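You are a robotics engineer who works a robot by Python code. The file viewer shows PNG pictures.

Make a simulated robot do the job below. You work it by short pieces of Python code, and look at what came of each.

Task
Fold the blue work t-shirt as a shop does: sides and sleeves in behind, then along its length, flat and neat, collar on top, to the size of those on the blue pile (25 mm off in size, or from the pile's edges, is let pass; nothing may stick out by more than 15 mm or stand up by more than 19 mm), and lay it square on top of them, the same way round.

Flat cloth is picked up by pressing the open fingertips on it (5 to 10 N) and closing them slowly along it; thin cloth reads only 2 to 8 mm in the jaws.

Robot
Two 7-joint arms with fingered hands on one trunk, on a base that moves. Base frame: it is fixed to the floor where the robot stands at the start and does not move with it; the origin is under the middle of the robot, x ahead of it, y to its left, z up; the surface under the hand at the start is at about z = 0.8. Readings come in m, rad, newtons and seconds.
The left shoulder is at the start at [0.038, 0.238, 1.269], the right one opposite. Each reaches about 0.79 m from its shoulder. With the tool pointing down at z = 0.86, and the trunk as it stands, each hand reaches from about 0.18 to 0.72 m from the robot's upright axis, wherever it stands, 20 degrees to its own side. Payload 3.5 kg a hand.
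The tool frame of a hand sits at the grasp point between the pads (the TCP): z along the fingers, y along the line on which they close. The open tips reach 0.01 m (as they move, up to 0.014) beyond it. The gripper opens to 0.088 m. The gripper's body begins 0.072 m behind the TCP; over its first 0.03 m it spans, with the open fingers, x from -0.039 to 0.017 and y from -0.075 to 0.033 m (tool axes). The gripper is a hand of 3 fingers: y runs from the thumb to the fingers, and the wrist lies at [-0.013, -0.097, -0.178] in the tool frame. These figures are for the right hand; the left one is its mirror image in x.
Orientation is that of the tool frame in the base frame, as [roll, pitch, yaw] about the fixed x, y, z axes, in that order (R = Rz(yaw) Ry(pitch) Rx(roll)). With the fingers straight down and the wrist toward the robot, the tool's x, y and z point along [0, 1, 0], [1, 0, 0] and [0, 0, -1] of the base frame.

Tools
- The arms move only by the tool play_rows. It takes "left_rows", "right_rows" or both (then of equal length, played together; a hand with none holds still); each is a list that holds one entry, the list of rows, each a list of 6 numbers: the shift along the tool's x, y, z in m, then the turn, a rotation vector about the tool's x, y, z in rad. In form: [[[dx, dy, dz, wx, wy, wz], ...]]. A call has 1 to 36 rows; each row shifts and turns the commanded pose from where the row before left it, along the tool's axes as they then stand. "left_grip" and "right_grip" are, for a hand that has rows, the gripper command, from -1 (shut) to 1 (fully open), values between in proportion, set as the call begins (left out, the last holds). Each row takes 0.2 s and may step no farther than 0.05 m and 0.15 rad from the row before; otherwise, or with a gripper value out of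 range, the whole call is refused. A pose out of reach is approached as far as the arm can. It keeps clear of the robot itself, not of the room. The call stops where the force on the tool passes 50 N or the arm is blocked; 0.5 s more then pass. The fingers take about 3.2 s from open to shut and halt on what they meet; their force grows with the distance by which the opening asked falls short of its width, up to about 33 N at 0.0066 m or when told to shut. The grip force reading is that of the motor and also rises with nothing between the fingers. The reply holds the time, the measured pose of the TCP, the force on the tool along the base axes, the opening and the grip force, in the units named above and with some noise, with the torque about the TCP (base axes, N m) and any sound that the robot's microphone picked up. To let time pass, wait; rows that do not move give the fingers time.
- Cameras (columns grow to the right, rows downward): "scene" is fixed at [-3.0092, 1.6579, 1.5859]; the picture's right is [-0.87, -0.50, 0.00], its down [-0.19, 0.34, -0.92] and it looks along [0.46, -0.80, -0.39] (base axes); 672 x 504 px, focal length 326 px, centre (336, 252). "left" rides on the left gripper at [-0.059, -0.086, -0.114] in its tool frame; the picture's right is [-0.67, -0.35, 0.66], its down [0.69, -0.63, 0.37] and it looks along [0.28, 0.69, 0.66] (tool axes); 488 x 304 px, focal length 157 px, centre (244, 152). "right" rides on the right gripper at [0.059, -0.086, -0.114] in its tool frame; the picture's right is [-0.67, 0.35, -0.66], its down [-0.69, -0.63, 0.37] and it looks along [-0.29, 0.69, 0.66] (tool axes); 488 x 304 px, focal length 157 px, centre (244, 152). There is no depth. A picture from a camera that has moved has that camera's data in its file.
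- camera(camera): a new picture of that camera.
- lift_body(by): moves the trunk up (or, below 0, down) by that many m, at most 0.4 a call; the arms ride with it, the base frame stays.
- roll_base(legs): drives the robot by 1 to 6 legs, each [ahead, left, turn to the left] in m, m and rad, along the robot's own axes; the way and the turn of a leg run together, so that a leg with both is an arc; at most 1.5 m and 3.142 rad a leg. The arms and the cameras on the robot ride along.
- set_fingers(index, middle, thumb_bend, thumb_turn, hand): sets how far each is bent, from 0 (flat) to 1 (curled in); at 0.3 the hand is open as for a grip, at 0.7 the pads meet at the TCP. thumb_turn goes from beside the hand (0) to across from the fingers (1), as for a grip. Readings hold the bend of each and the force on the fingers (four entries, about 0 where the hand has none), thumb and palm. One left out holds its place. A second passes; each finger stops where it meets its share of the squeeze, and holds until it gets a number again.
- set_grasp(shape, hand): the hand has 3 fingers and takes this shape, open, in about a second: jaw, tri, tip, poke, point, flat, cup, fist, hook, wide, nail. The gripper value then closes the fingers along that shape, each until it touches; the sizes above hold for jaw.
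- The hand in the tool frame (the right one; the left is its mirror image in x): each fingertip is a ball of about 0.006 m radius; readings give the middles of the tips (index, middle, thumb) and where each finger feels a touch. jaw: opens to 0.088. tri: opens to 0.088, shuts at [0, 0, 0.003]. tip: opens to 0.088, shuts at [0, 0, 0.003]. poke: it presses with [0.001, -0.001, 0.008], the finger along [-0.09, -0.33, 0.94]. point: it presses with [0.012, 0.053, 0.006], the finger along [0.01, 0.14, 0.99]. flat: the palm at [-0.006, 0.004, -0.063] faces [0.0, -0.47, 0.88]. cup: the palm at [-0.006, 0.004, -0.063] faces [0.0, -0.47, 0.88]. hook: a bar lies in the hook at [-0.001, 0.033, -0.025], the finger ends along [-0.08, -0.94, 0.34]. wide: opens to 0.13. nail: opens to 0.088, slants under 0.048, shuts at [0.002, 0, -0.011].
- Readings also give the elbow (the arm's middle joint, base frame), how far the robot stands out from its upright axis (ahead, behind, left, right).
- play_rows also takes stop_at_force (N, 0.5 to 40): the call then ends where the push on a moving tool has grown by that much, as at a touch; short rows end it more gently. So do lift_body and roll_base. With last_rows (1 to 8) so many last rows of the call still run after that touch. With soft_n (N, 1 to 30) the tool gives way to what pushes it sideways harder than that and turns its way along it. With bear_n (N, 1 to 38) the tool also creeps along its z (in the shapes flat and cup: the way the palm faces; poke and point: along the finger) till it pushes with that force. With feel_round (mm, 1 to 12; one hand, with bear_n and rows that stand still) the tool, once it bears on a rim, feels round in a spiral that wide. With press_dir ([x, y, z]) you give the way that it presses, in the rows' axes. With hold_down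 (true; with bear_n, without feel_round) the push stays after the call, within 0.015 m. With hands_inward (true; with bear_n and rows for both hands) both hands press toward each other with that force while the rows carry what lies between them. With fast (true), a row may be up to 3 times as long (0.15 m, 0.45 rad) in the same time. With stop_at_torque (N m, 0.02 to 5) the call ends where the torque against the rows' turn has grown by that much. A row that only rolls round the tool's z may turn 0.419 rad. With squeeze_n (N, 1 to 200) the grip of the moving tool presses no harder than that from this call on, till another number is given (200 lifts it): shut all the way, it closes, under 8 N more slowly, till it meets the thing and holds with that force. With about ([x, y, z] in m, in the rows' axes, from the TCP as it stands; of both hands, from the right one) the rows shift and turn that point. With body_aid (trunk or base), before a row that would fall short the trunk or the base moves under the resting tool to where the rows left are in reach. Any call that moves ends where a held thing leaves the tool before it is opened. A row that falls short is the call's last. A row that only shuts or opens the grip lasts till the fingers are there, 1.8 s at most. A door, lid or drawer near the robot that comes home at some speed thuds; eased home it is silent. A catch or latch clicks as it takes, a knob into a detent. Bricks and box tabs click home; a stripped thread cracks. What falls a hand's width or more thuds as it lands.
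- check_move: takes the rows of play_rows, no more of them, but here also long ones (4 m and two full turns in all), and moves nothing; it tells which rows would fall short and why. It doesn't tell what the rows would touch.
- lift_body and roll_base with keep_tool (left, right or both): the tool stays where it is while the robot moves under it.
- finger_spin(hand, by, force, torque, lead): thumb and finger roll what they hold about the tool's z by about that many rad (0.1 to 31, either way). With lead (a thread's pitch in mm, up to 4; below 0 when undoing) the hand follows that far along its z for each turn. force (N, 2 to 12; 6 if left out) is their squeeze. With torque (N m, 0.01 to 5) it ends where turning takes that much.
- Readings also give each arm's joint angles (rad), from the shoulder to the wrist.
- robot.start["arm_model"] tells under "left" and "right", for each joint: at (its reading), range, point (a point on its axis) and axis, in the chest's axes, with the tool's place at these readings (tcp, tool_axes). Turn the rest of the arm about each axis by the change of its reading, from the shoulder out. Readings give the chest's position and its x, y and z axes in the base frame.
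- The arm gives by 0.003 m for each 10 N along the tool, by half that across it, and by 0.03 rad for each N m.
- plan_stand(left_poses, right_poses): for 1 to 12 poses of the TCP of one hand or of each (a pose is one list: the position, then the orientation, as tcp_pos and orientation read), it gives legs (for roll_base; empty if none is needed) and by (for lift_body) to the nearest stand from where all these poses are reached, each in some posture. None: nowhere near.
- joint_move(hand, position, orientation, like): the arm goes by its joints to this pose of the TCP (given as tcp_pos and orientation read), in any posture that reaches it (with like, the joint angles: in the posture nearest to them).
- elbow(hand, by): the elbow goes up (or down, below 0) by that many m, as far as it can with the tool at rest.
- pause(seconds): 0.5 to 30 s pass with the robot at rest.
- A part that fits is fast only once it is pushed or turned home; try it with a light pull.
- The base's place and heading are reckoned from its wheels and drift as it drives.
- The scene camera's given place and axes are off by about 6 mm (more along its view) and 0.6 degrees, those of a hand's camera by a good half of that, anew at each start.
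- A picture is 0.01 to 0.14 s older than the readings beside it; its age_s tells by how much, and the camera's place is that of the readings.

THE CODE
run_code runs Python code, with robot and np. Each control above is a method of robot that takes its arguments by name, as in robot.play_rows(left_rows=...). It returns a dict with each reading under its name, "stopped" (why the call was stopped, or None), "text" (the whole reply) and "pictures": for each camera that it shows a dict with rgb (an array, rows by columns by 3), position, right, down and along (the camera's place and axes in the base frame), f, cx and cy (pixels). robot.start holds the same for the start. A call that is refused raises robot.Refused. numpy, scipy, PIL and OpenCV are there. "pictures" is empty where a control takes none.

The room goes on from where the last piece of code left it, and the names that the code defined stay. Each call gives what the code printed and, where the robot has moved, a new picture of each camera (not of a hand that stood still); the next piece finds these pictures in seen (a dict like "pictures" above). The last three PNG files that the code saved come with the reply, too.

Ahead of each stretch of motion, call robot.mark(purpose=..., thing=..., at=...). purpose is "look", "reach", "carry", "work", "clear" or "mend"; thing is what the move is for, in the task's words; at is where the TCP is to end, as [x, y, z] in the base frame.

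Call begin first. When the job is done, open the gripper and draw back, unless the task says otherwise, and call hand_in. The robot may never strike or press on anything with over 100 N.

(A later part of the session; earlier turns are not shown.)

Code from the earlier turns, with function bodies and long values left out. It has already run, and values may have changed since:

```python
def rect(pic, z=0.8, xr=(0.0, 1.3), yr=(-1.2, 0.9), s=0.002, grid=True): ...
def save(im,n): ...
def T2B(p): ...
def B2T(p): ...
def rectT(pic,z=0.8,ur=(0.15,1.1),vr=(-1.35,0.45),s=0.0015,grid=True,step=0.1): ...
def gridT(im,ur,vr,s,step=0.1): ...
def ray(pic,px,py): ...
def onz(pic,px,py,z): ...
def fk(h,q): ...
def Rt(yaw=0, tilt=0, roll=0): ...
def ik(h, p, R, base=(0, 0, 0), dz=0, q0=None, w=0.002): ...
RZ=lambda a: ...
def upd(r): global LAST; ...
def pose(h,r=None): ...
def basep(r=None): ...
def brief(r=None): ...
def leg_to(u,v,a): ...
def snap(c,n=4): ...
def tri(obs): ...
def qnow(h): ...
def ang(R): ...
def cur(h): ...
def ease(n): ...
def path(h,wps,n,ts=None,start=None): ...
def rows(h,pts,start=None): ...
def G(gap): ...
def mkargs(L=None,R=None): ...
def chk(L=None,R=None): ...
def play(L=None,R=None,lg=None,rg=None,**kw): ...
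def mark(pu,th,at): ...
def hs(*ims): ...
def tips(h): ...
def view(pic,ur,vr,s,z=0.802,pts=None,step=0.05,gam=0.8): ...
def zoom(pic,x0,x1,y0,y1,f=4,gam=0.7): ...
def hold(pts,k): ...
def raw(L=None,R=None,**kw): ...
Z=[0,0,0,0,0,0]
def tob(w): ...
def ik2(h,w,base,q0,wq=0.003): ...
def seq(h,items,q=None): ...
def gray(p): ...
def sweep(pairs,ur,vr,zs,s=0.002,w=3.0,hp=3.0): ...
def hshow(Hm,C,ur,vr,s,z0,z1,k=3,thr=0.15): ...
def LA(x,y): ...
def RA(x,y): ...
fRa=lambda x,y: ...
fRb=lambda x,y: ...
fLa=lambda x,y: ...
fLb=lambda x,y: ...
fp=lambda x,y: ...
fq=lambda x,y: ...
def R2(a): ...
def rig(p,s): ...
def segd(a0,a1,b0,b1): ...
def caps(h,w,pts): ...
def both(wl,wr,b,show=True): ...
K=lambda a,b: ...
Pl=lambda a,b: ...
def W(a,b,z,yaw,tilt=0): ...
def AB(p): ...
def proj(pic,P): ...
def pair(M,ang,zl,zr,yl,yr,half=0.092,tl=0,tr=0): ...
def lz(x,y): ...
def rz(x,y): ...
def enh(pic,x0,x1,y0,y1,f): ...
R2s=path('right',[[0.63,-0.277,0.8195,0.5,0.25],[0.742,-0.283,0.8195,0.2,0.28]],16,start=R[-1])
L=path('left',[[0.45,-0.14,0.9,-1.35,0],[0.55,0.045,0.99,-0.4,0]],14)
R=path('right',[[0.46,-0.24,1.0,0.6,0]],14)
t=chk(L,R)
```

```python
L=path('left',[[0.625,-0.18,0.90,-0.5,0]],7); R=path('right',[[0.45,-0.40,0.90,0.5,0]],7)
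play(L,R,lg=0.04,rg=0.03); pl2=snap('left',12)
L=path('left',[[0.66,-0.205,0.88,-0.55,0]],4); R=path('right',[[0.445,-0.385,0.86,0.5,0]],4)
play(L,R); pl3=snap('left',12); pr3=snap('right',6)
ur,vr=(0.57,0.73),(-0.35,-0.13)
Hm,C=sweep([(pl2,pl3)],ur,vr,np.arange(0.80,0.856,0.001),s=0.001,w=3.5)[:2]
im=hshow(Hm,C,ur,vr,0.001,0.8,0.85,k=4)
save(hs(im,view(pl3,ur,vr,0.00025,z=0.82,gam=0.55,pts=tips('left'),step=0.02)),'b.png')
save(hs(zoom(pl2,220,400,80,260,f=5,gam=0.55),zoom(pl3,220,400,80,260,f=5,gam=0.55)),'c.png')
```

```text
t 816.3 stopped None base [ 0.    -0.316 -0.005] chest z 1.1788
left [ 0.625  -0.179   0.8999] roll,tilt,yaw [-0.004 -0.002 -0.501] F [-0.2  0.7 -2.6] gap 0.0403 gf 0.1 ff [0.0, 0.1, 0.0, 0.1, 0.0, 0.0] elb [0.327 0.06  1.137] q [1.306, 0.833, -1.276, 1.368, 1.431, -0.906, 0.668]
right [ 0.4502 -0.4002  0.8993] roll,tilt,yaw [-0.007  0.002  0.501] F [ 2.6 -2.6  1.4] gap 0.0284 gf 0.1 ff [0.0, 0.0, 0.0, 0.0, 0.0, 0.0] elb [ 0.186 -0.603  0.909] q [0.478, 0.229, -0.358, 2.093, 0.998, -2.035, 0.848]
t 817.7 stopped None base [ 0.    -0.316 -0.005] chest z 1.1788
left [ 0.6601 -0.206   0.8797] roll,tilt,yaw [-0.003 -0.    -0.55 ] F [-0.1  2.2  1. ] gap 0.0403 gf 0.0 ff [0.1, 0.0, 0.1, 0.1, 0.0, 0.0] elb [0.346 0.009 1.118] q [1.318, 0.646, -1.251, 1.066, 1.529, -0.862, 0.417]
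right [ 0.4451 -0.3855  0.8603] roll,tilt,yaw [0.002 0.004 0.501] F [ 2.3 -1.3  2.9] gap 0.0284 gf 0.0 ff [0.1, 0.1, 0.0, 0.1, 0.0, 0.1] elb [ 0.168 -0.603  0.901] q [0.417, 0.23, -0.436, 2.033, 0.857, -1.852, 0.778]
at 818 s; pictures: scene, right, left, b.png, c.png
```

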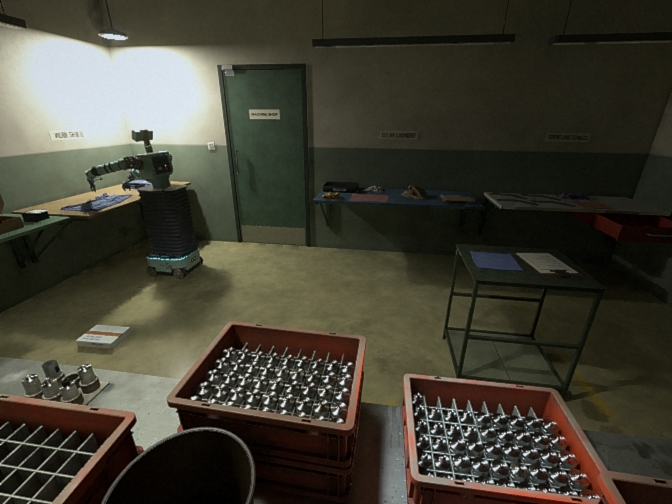

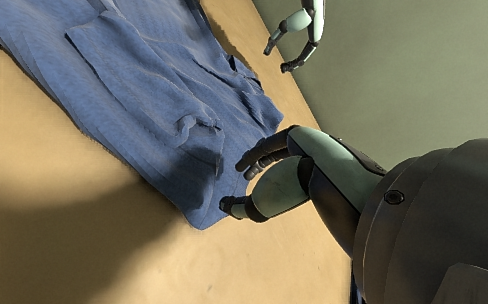

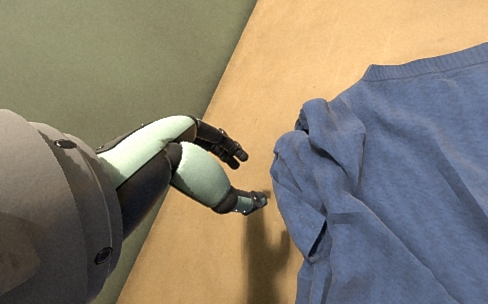

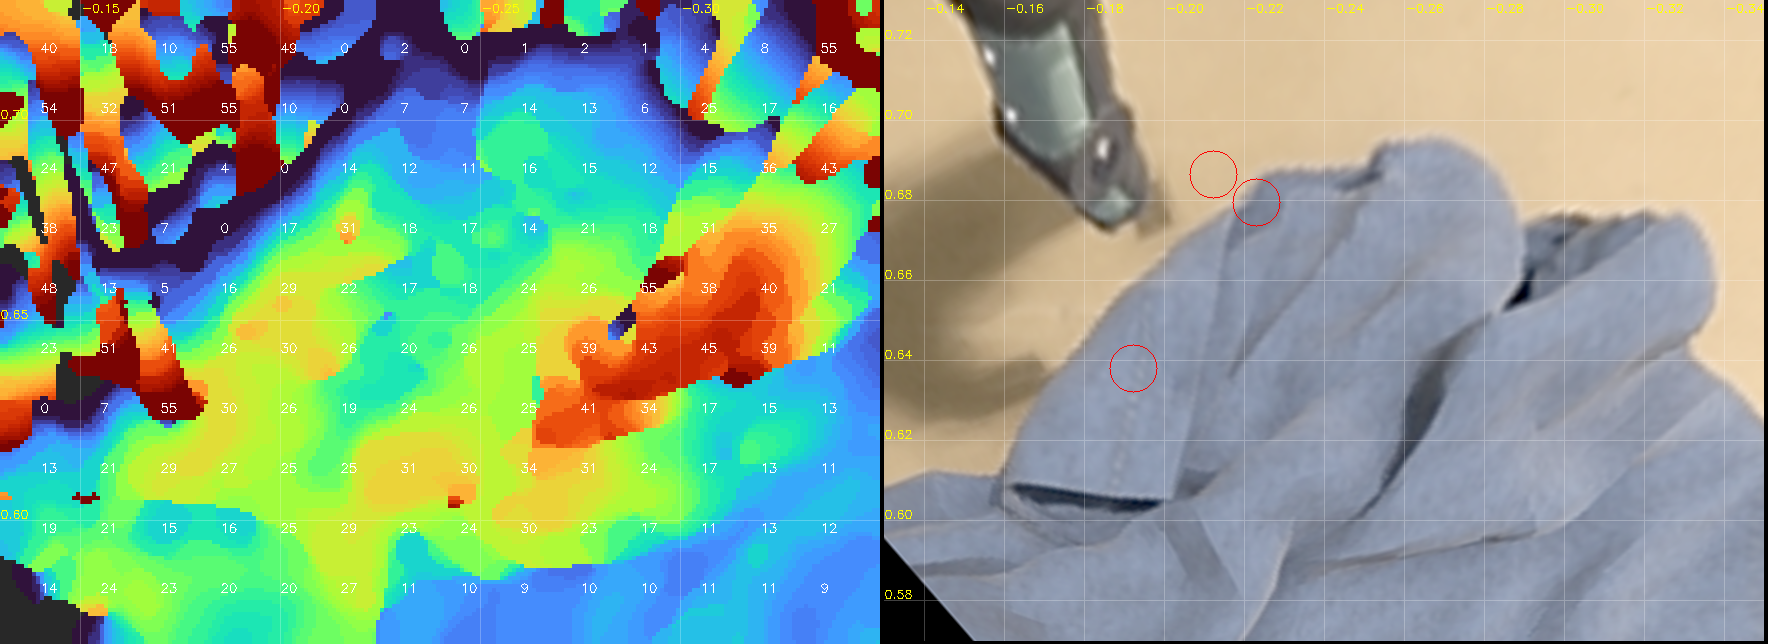

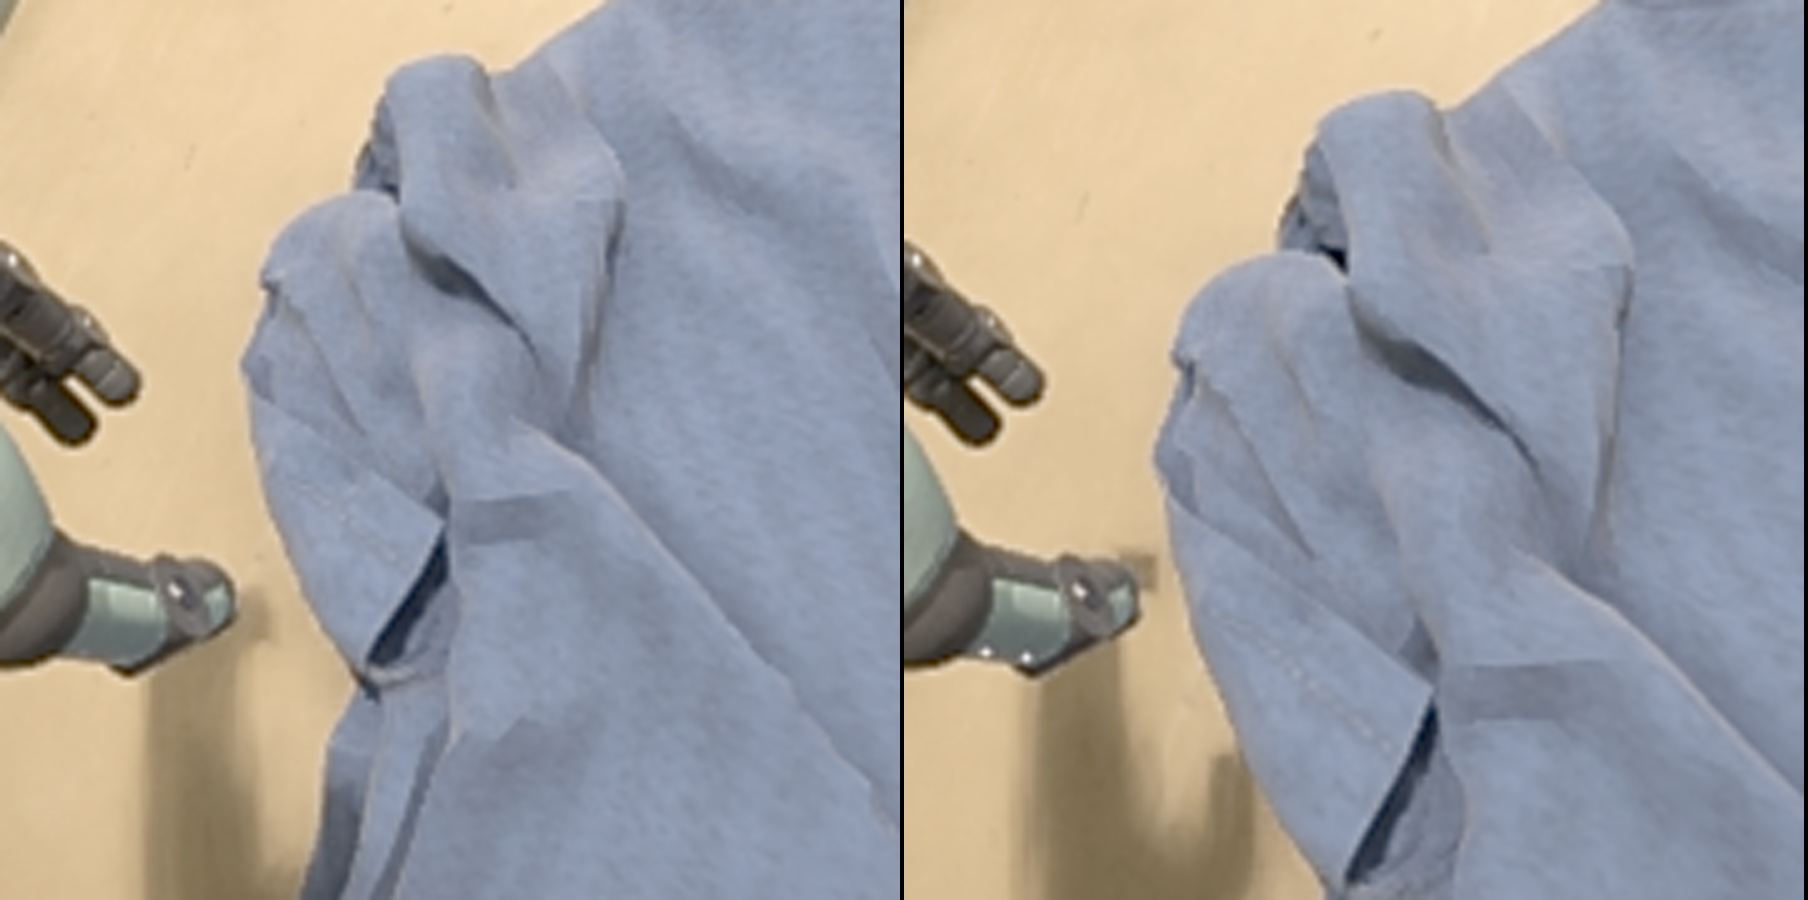

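```python
import inspect
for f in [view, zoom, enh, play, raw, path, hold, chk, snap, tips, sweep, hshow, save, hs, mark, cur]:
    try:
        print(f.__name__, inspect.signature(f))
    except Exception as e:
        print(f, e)
pl=snap('left',3); pr=snap('right',3)
brief()
save(hs([zoom(pl,0,488,0,304,2,1.0),zoom(pr,0,488,0,304,2,1.0)]),'a.png')
```

```text
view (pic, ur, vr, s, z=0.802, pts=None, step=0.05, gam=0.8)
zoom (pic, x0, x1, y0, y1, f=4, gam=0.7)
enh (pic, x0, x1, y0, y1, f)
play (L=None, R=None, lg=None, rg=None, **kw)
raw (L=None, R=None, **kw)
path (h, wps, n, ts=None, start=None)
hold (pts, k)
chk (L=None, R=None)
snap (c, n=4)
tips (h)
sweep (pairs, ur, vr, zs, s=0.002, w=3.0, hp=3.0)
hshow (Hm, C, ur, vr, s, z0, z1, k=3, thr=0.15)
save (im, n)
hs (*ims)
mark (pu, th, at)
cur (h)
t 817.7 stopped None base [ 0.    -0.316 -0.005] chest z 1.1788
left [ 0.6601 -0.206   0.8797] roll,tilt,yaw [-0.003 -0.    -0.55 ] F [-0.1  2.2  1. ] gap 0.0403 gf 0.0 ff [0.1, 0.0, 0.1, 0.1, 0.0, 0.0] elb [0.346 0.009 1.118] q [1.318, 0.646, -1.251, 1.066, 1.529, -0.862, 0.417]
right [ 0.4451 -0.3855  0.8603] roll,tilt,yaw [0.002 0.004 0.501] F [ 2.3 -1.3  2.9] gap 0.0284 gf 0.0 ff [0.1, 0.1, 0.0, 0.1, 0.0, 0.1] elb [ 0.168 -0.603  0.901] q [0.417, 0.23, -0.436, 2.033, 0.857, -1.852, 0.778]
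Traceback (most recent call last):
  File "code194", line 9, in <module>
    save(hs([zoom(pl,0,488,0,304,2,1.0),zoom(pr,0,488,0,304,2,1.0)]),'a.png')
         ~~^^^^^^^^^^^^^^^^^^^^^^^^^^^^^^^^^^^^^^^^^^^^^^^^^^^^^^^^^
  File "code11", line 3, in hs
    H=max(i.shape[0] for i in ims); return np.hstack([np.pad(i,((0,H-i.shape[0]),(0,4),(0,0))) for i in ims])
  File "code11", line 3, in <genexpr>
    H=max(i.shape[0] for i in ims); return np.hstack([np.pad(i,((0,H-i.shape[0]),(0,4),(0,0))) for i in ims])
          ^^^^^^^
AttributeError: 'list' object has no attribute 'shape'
at 818 s; pictures: none, as the robot has not moved
```

```python
save(hs(zoom(pl,0,488,0,304,2,0.8),zoom(pr,0,488,0,304,2,0.8)),'a.png')
save(hs(view(pl,(0.22,0.85),(-0.55,0.32),0.001,z=0.812),view(pr,(0.22,0.85),(-0.55,0.32),0.001,z=0.812)),'b.png')
ps=snap('scene',4)
save(zoom(ps,20,180,130,240,8,0.8),'c.png')
```

```text
at 818 s; pictures: a.png, b.png, c.png
```

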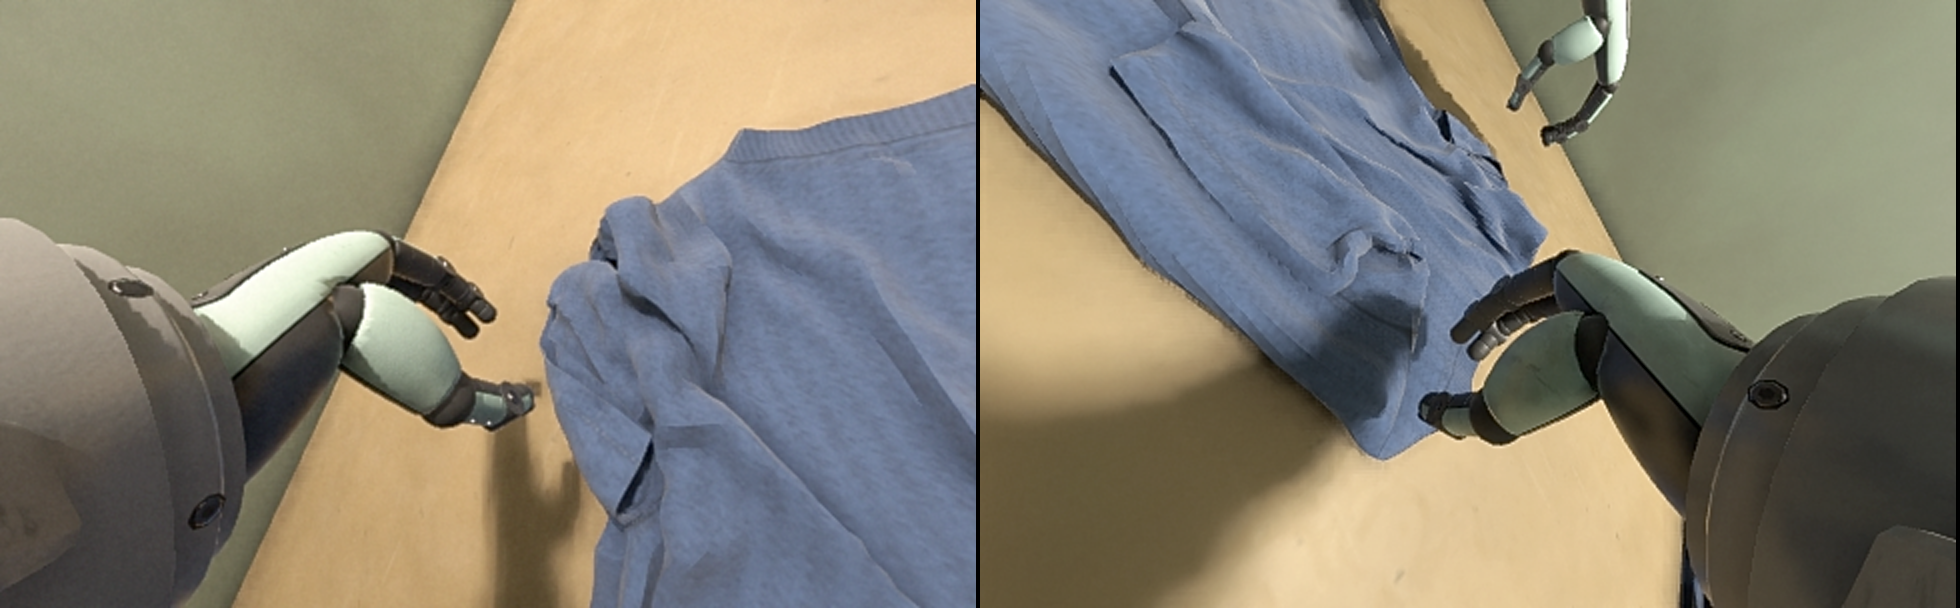

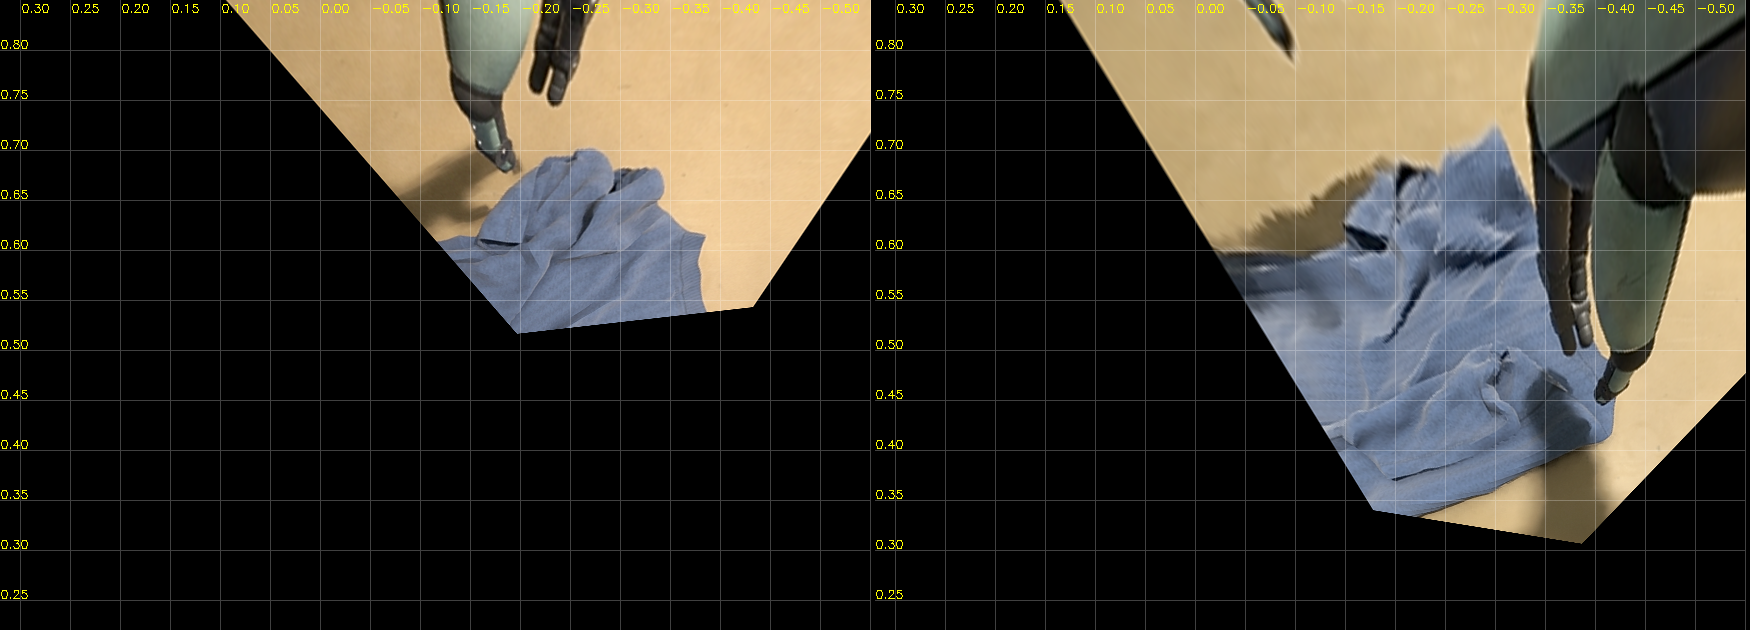

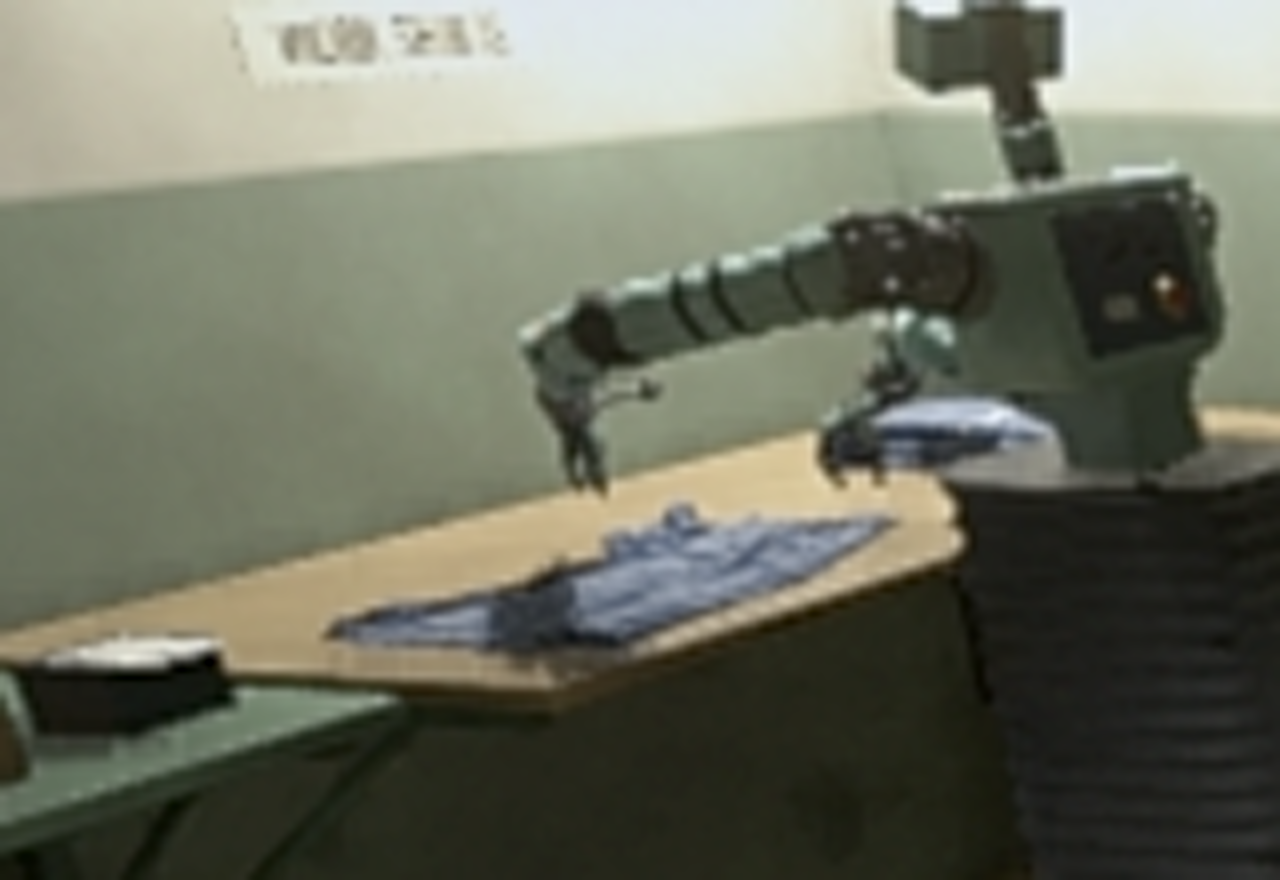

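```python
save(hs(enh(pl,250,400,80,300,5),enh(pr,170,300,30,140,7)),'a.png')
save(view(pl,(0.54,0.74),(-0.40,-0.10),0.0003,z=0.826,step=0.02),'b.png')
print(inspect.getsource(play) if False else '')
```

```text
at 818 s; pictures: a.png, b.png
```

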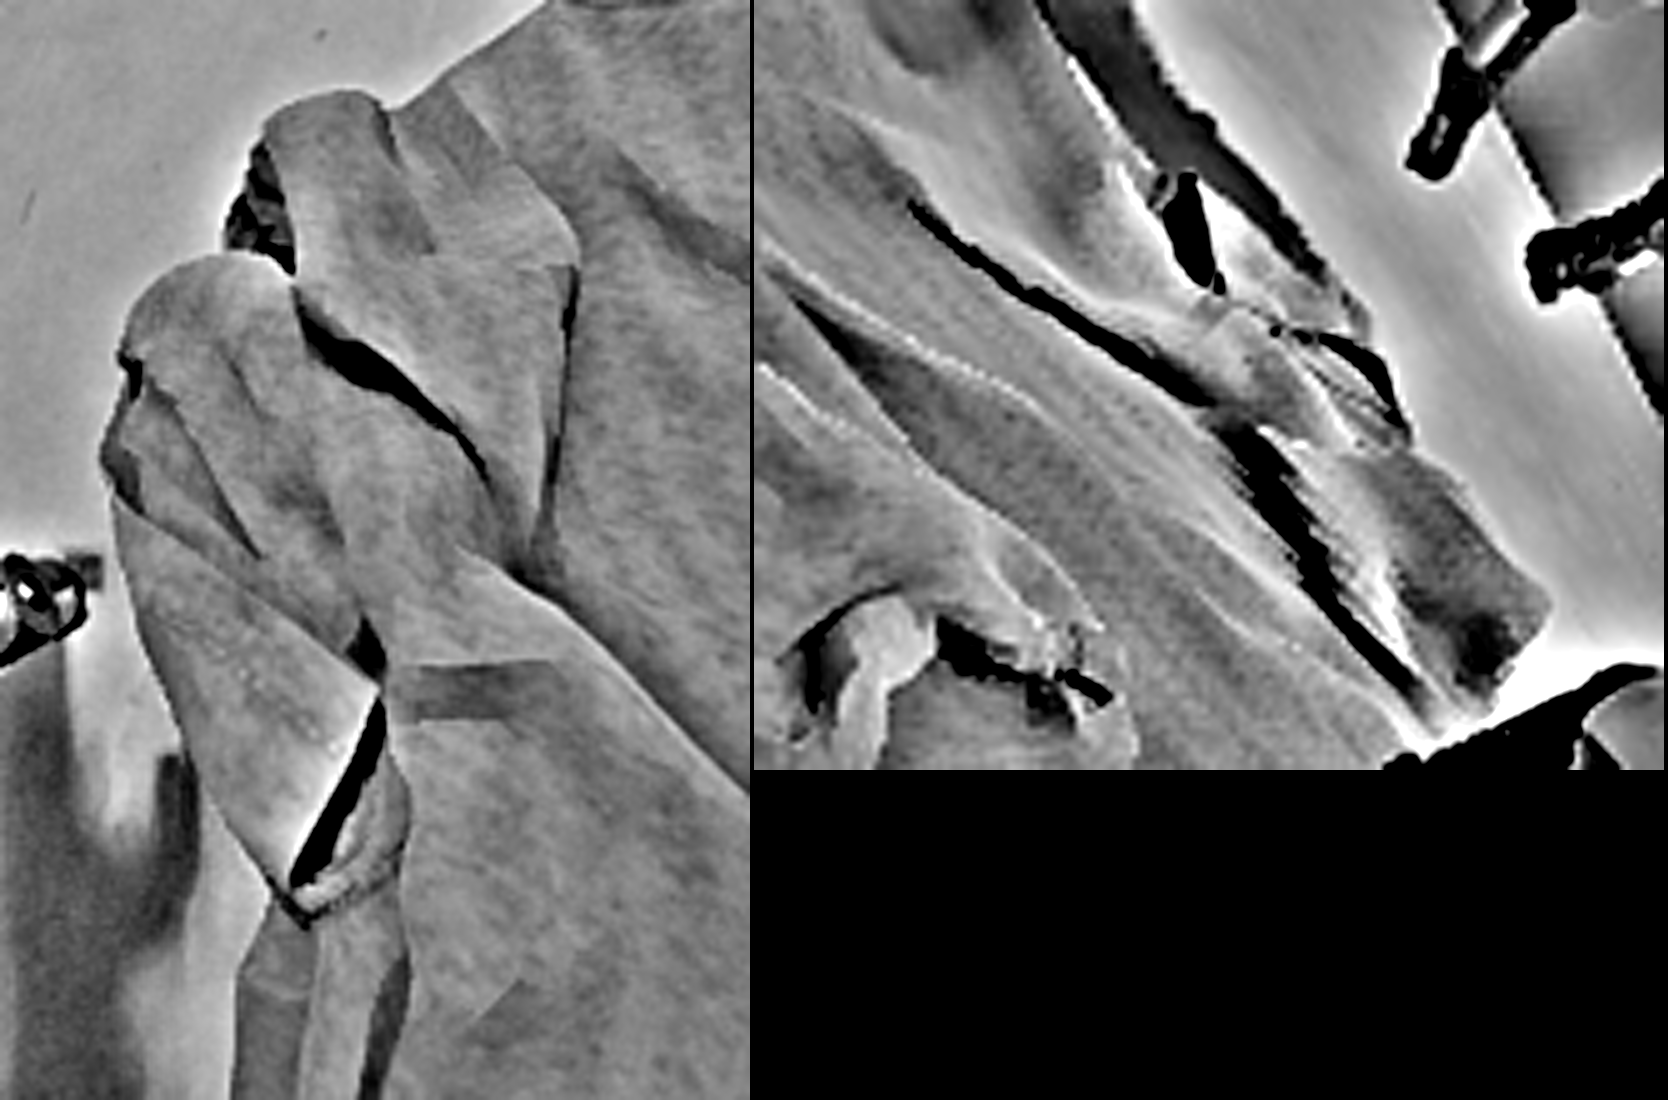

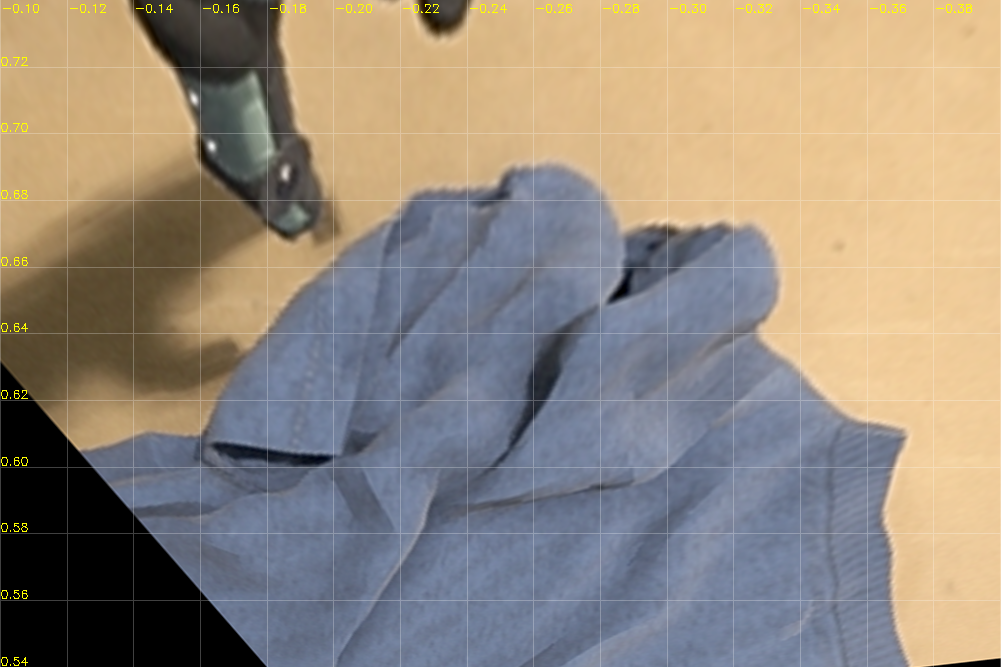

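```python
mark('mend','far sleeve of the blue work t-shirt',[0.642,-0.196,0.825])
L=path('left',[[0.642,-0.196,0.845,-0.55,0,0],[0.642,-0.196,0.8245,-0.55,0,0]],6)
R=path('right',[[0.440,-0.380,0.84,0.5,0,0],[0.440,-0.380,0.826,0.5,0,0]],6)
t=chk(L,R); print(t[:200])
if 'short' not in t:
    play(L,R,lg=0.040,rg=0.028); brief()
    pl1=snap('left',2)
    raw([Z]*8,None,left_grip=[-1] if False else -1,squeeze_n=14); brief()
    pl2=snap('left',2)
    save(hs(zoom(pl1,180,420,80,304,4,0.8),zoom(pl2,180,420,80,304,4,0.8)),'a.png')
```

```text
left_rows max step 0.013 0.001
right_rows max step 0.008 0.002
every row is in reach
left fingertips at the last pose, as now bent (base frame): [[0.695, 0.035, 0.822], [0.697, 0.049, 0.822], [0.645, 0.049, 0.823]]
right fingertips at the last pose, as now bent (base frame): [[0.555, -0.18, 0.823], [0.566, -0.19, 0.823], [0.531, -0.215, 0.823]]
every row is in reach
left fingertips at the last pose, as now bent (base frame): [[0.695, 0.035, 0.822], [0.697, 0.049, 0.822], [0.645, 0.049, 0.823]]
right fingertips at the last pose, as now bent (
t 819.3 stopped None base [ 0.    -0.316 -0.005] chest z 1.1788
left [ 0.6423 -0.1954  0.8246] roll,tilt,yaw [ 0.003  0.006 -0.548] F [-0.8 -1.2 -0.1] gap 0.0403 gf 0.1 ff [0.1, 0.0, 0.1, 0.0, 0.1, 0.1] elb [0.334 0.018 1.089] q [1.215, 0.642, -1.271, 1.087, 1.403, -0.752, 0.426]
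right [ 0.4393 -0.3792  0.826 ] roll,tilt,yaw [ 0.005 -0.006  0.501] F [-0.5  0.2  1.8] gap 0.0273 gf 0.1 ff [0.0, 0.0, 0.0, 0.0, 0.1, 0.0] elb [ 0.154 -0.607  0.897] q [0.374, 0.239, -0.49, 1.974, 0.766, -1.716, 0.731]
t 819.3 stopped None base [ 0.    -0.316 -0.005] chest z 1.1788
left [ 0.6423 -0.1954  0.8246] roll,tilt,yaw [ 0.003  0.006 -0.548] F [-0.8 -1.2 -0.1] gap 0.0403 gf 0.1 ff [0.1, 0.0, 0.1, 0.0, 0.1, 0.1] elb [0.334 0.018 1.089] q [1.215, 0.642, -1.271, 1.087, 1.403, -0.752, 0.426]
right [ 0.4393 -0.3792  0.826 ] roll,tilt,yaw [ 0.005 -0.006  0.501] F [-0.5  0.2  1.8] gap 0.0273 gf 0.1 ff [0.0, 0.0, 0.0, 0.0, 0.1, 0.0] elb [ 0.154 -0.607  0.897] q [0.374, 0.239, -0.49, 1.974, 0.766, -1.716, 0.731]
t 823.4 stopped None base [ 0.    -0.316 -0.005] chest z 1.1788
left [ 0.6425 -0.1954  0.8248] roll,tilt,yaw [ 0.003  0.007 -0.548] F [-0.8 -1.3 -0.1] gap 0.0 gf 14.2 ff [0.0, 0.1, 0.0, 0.0, 0.0, 0.1] elb [0.334 0.018 1.09 ] q [1.216, 0.642, -1.271, 1.087, 1.403, -0.752, 0.428]
right [ 0.4395 -0.3793  0.8261] roll,tilt,yaw [ 0.005 -0.006  0.501] F [-0.4  0.1  1.8] gap 0.0273 gf 0.0 ff [0.0, 0.0, 0.1, 0.1, 0.1, 0.1] elb [ 0.154 -0.607  0.897] q [0.375, 0.239, -0.489, 1.974, 0.766, -1.716, 0.731]
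t 823.4 stopped None base [ 0.    -0.316 -0.005] chest z 1.1788
left [ 0.6425 -0.1954  0.8248] roll,tilt,yaw [ 0.003  0.007 -0.548] F [-0.8 -1.3 -0.1] gap 0.0 gf 14.2 ff [0.0, 0.1, 0.0, 0.0, 0.0, 0.1] elb [0.334 0.018 1.09 ] q [1.216, 0.642, -1.271, 1.087, 1.403, -0.752, 0.428]
right [ 0.4395 -0.3793  0.8261] roll,tilt,yaw [ 0.005 -0.006  0.501] F [-0.4  0.1  1.8] gap 0.0273 gf 0.0 ff [0.0, 0.0, 0.1, 0.1, 0.1, 0.1] elb [ 0.154 -0.607  0.897] q [0.375, 0.239, -0.489, 1.974, 0.766, -1.716, 0.731]
at 823 s; pictures: scene, right, left, a.png
```

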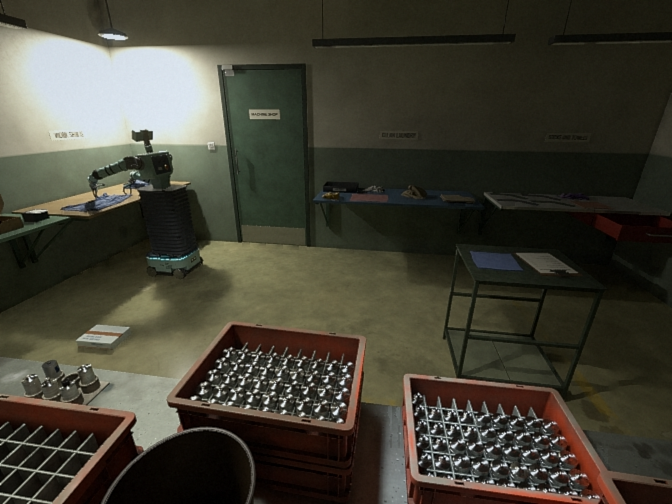

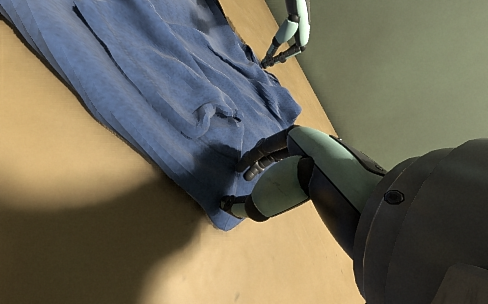

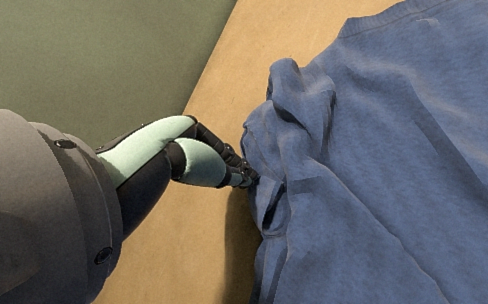

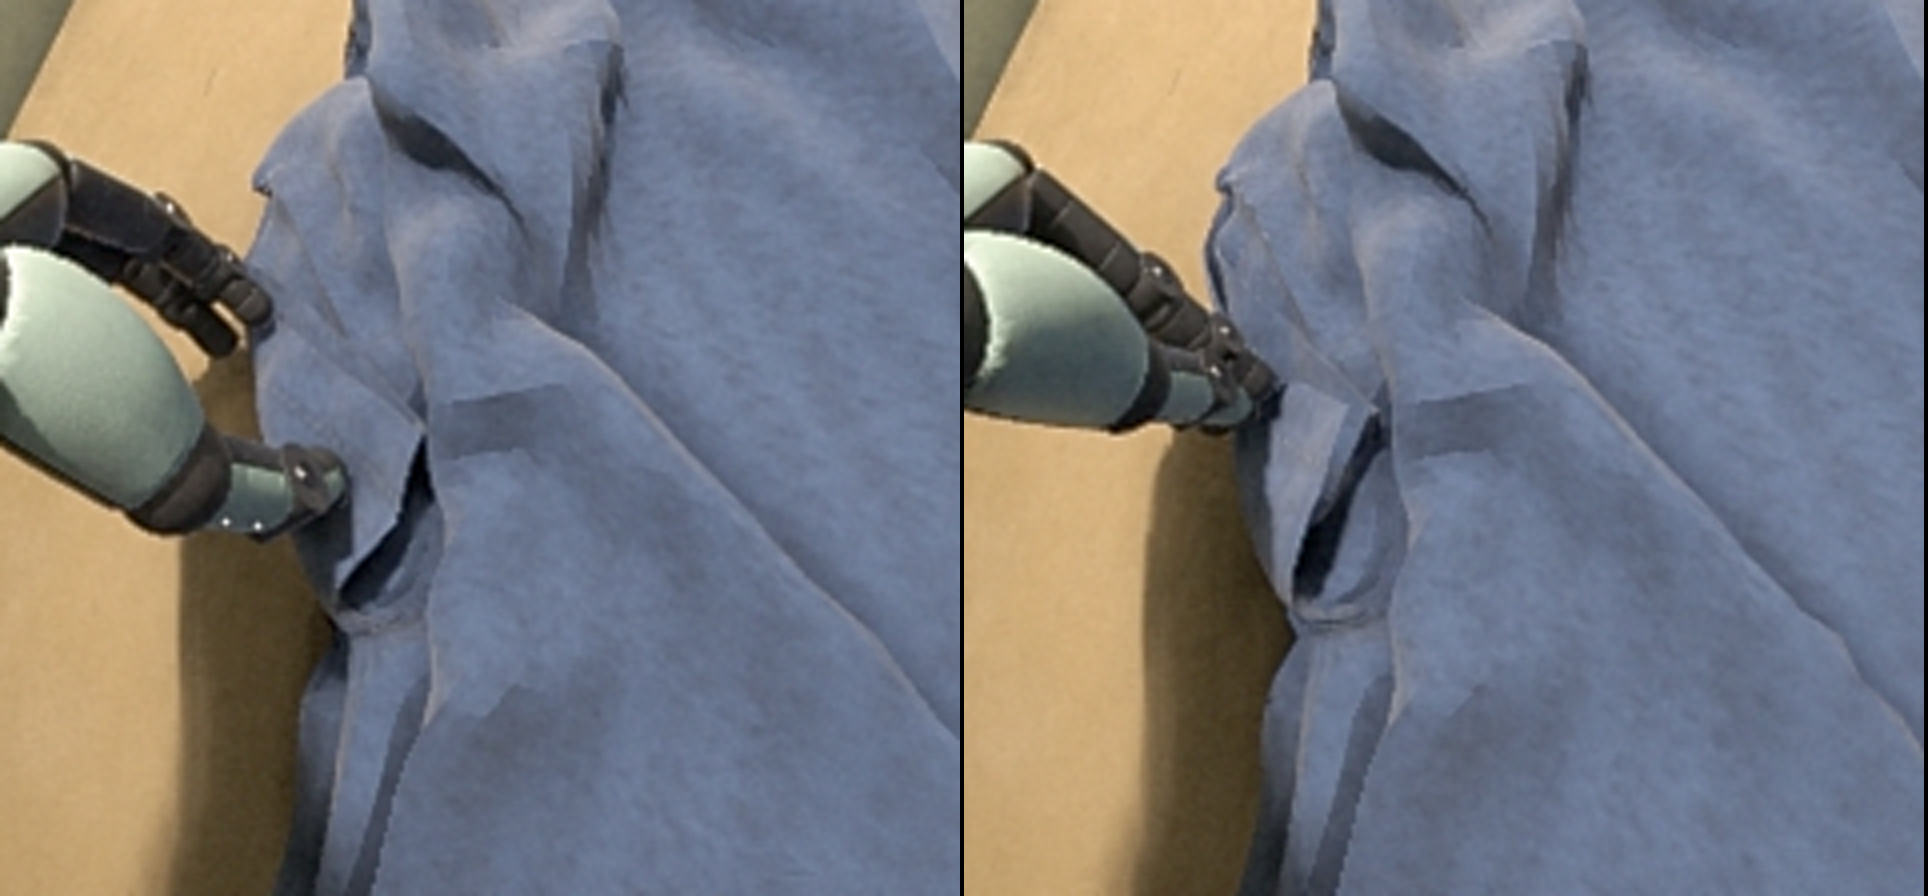

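```python
L=path('left',[[0.655,-0.198,0.848,-0.55,0,0]],3)
play(L,None)
pl3=snap('left',2); pr3=snap('right',2)
save(hs(zoom(pl3,180,420,80,304,4,0.8),zoom(pr3,190,330,0,130,6,0.8)),'a.png')
```

```text
t 824.5 stopped None base [ 0.    -0.316 -0.005] chest z 1.1788
left [ 0.655  -0.1979  0.8479] roll,tilt,yaw [ 0.003 -0.007 -0.548] F [-3.1  0.9  0.5] gap 0.0 gf 8.3 ff [0.1, 0.0, 0.0, 0.1, 0.1, 0.0] elb [0.34  0.009 1.101] q [1.262, 0.627, -1.25, 1.038, 1.484, -0.815, 0.386]
right [ 0.4394 -0.3793  0.8261] roll,tilt,yaw [ 0.005 -0.006  0.501] F [-0.3  0.3  1.8] gap 0.0273 gf 0.0 ff [0.0, 0.1, 0.0, 0.0, 0.0, 0.1] elb [ 0.154 -0.607  0.897] q [0.374, 0.239, -0.489, 1.976, 0.766, -1.716, 0.731]
at 827 s; pictures: scene, left, a.png
```

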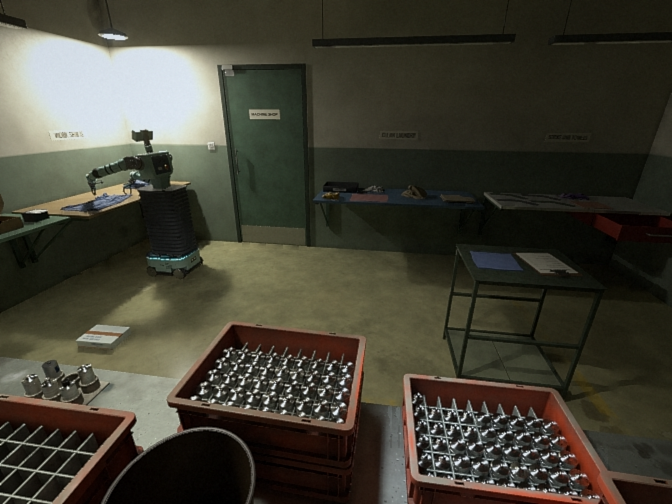

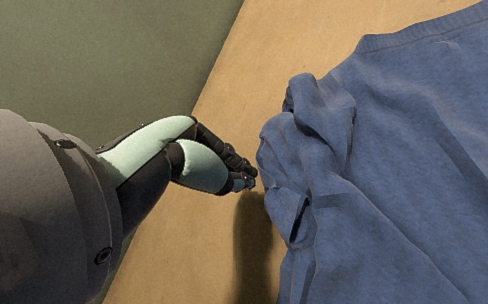

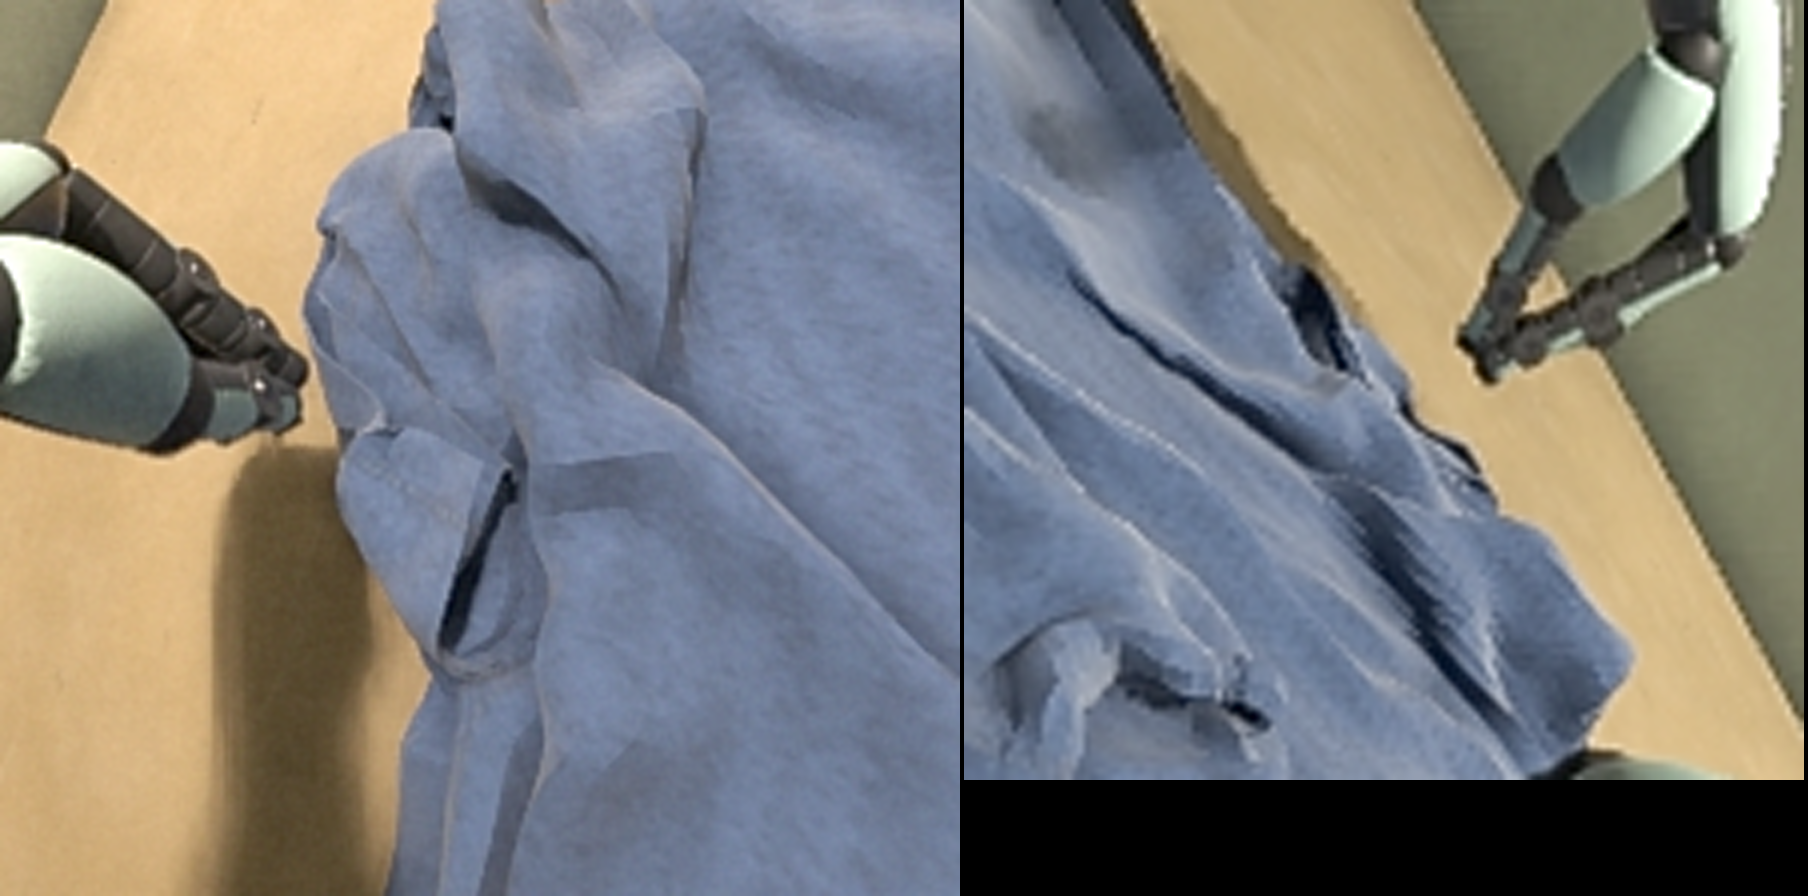

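```python
Hm,C=sweep([(pl2,pl3)],(0.56,0.72),(-0.36,-0.12),np.arange(0.80,0.856,0.001),s=0.001,w=3.5)[:2]
save(hs(view(pl3,(0.56,0.72),(-0.36,-0.12),0.00025,z=0.824,step=0.02),hshow(Hm,C,(0.56,0.72),(-0.36,-0.12),0.001,0.8,0.85,k=4)),'a.png')
for yw in (0.3,0.6,0.9):
    L=path('left',[[0.634,-0.182,0.845,yw,0,0],[0.634,-0.182,0.815,yw,0,0],[0.72,-0.17,0.85,yw*0.3,0.2,0]],24)
    print(yw); t=chk(L,None)
```

```text
0.3
left_rows max step 0.02 0.108
every row is in reach
left fingertips at the last pose, as now bent (base frame): [[0.737, 0.09, 0.847], [0.732, 0.105, 0.848], [0.729, 0.095, 0.847]]
0.6
left_rows max step 0.016 0.14
every row is in reach
left fingertips at the last pose, as now bent (base frame): [[0.737, 0.09, 0.847], [0.731, 0.104, 0.848], [0.729, 0.095, 0.847]]
0.9
left_rows max step 0.023 0.172
every row is in reach
left fingertips at the last pose, as now bent (base frame): [[0.738, 0.091, 0.847], [0.731, 0.104, 0.848], [0.729, 0.094, 0.847]]
at 830 s; pictures: scene, a.png
```

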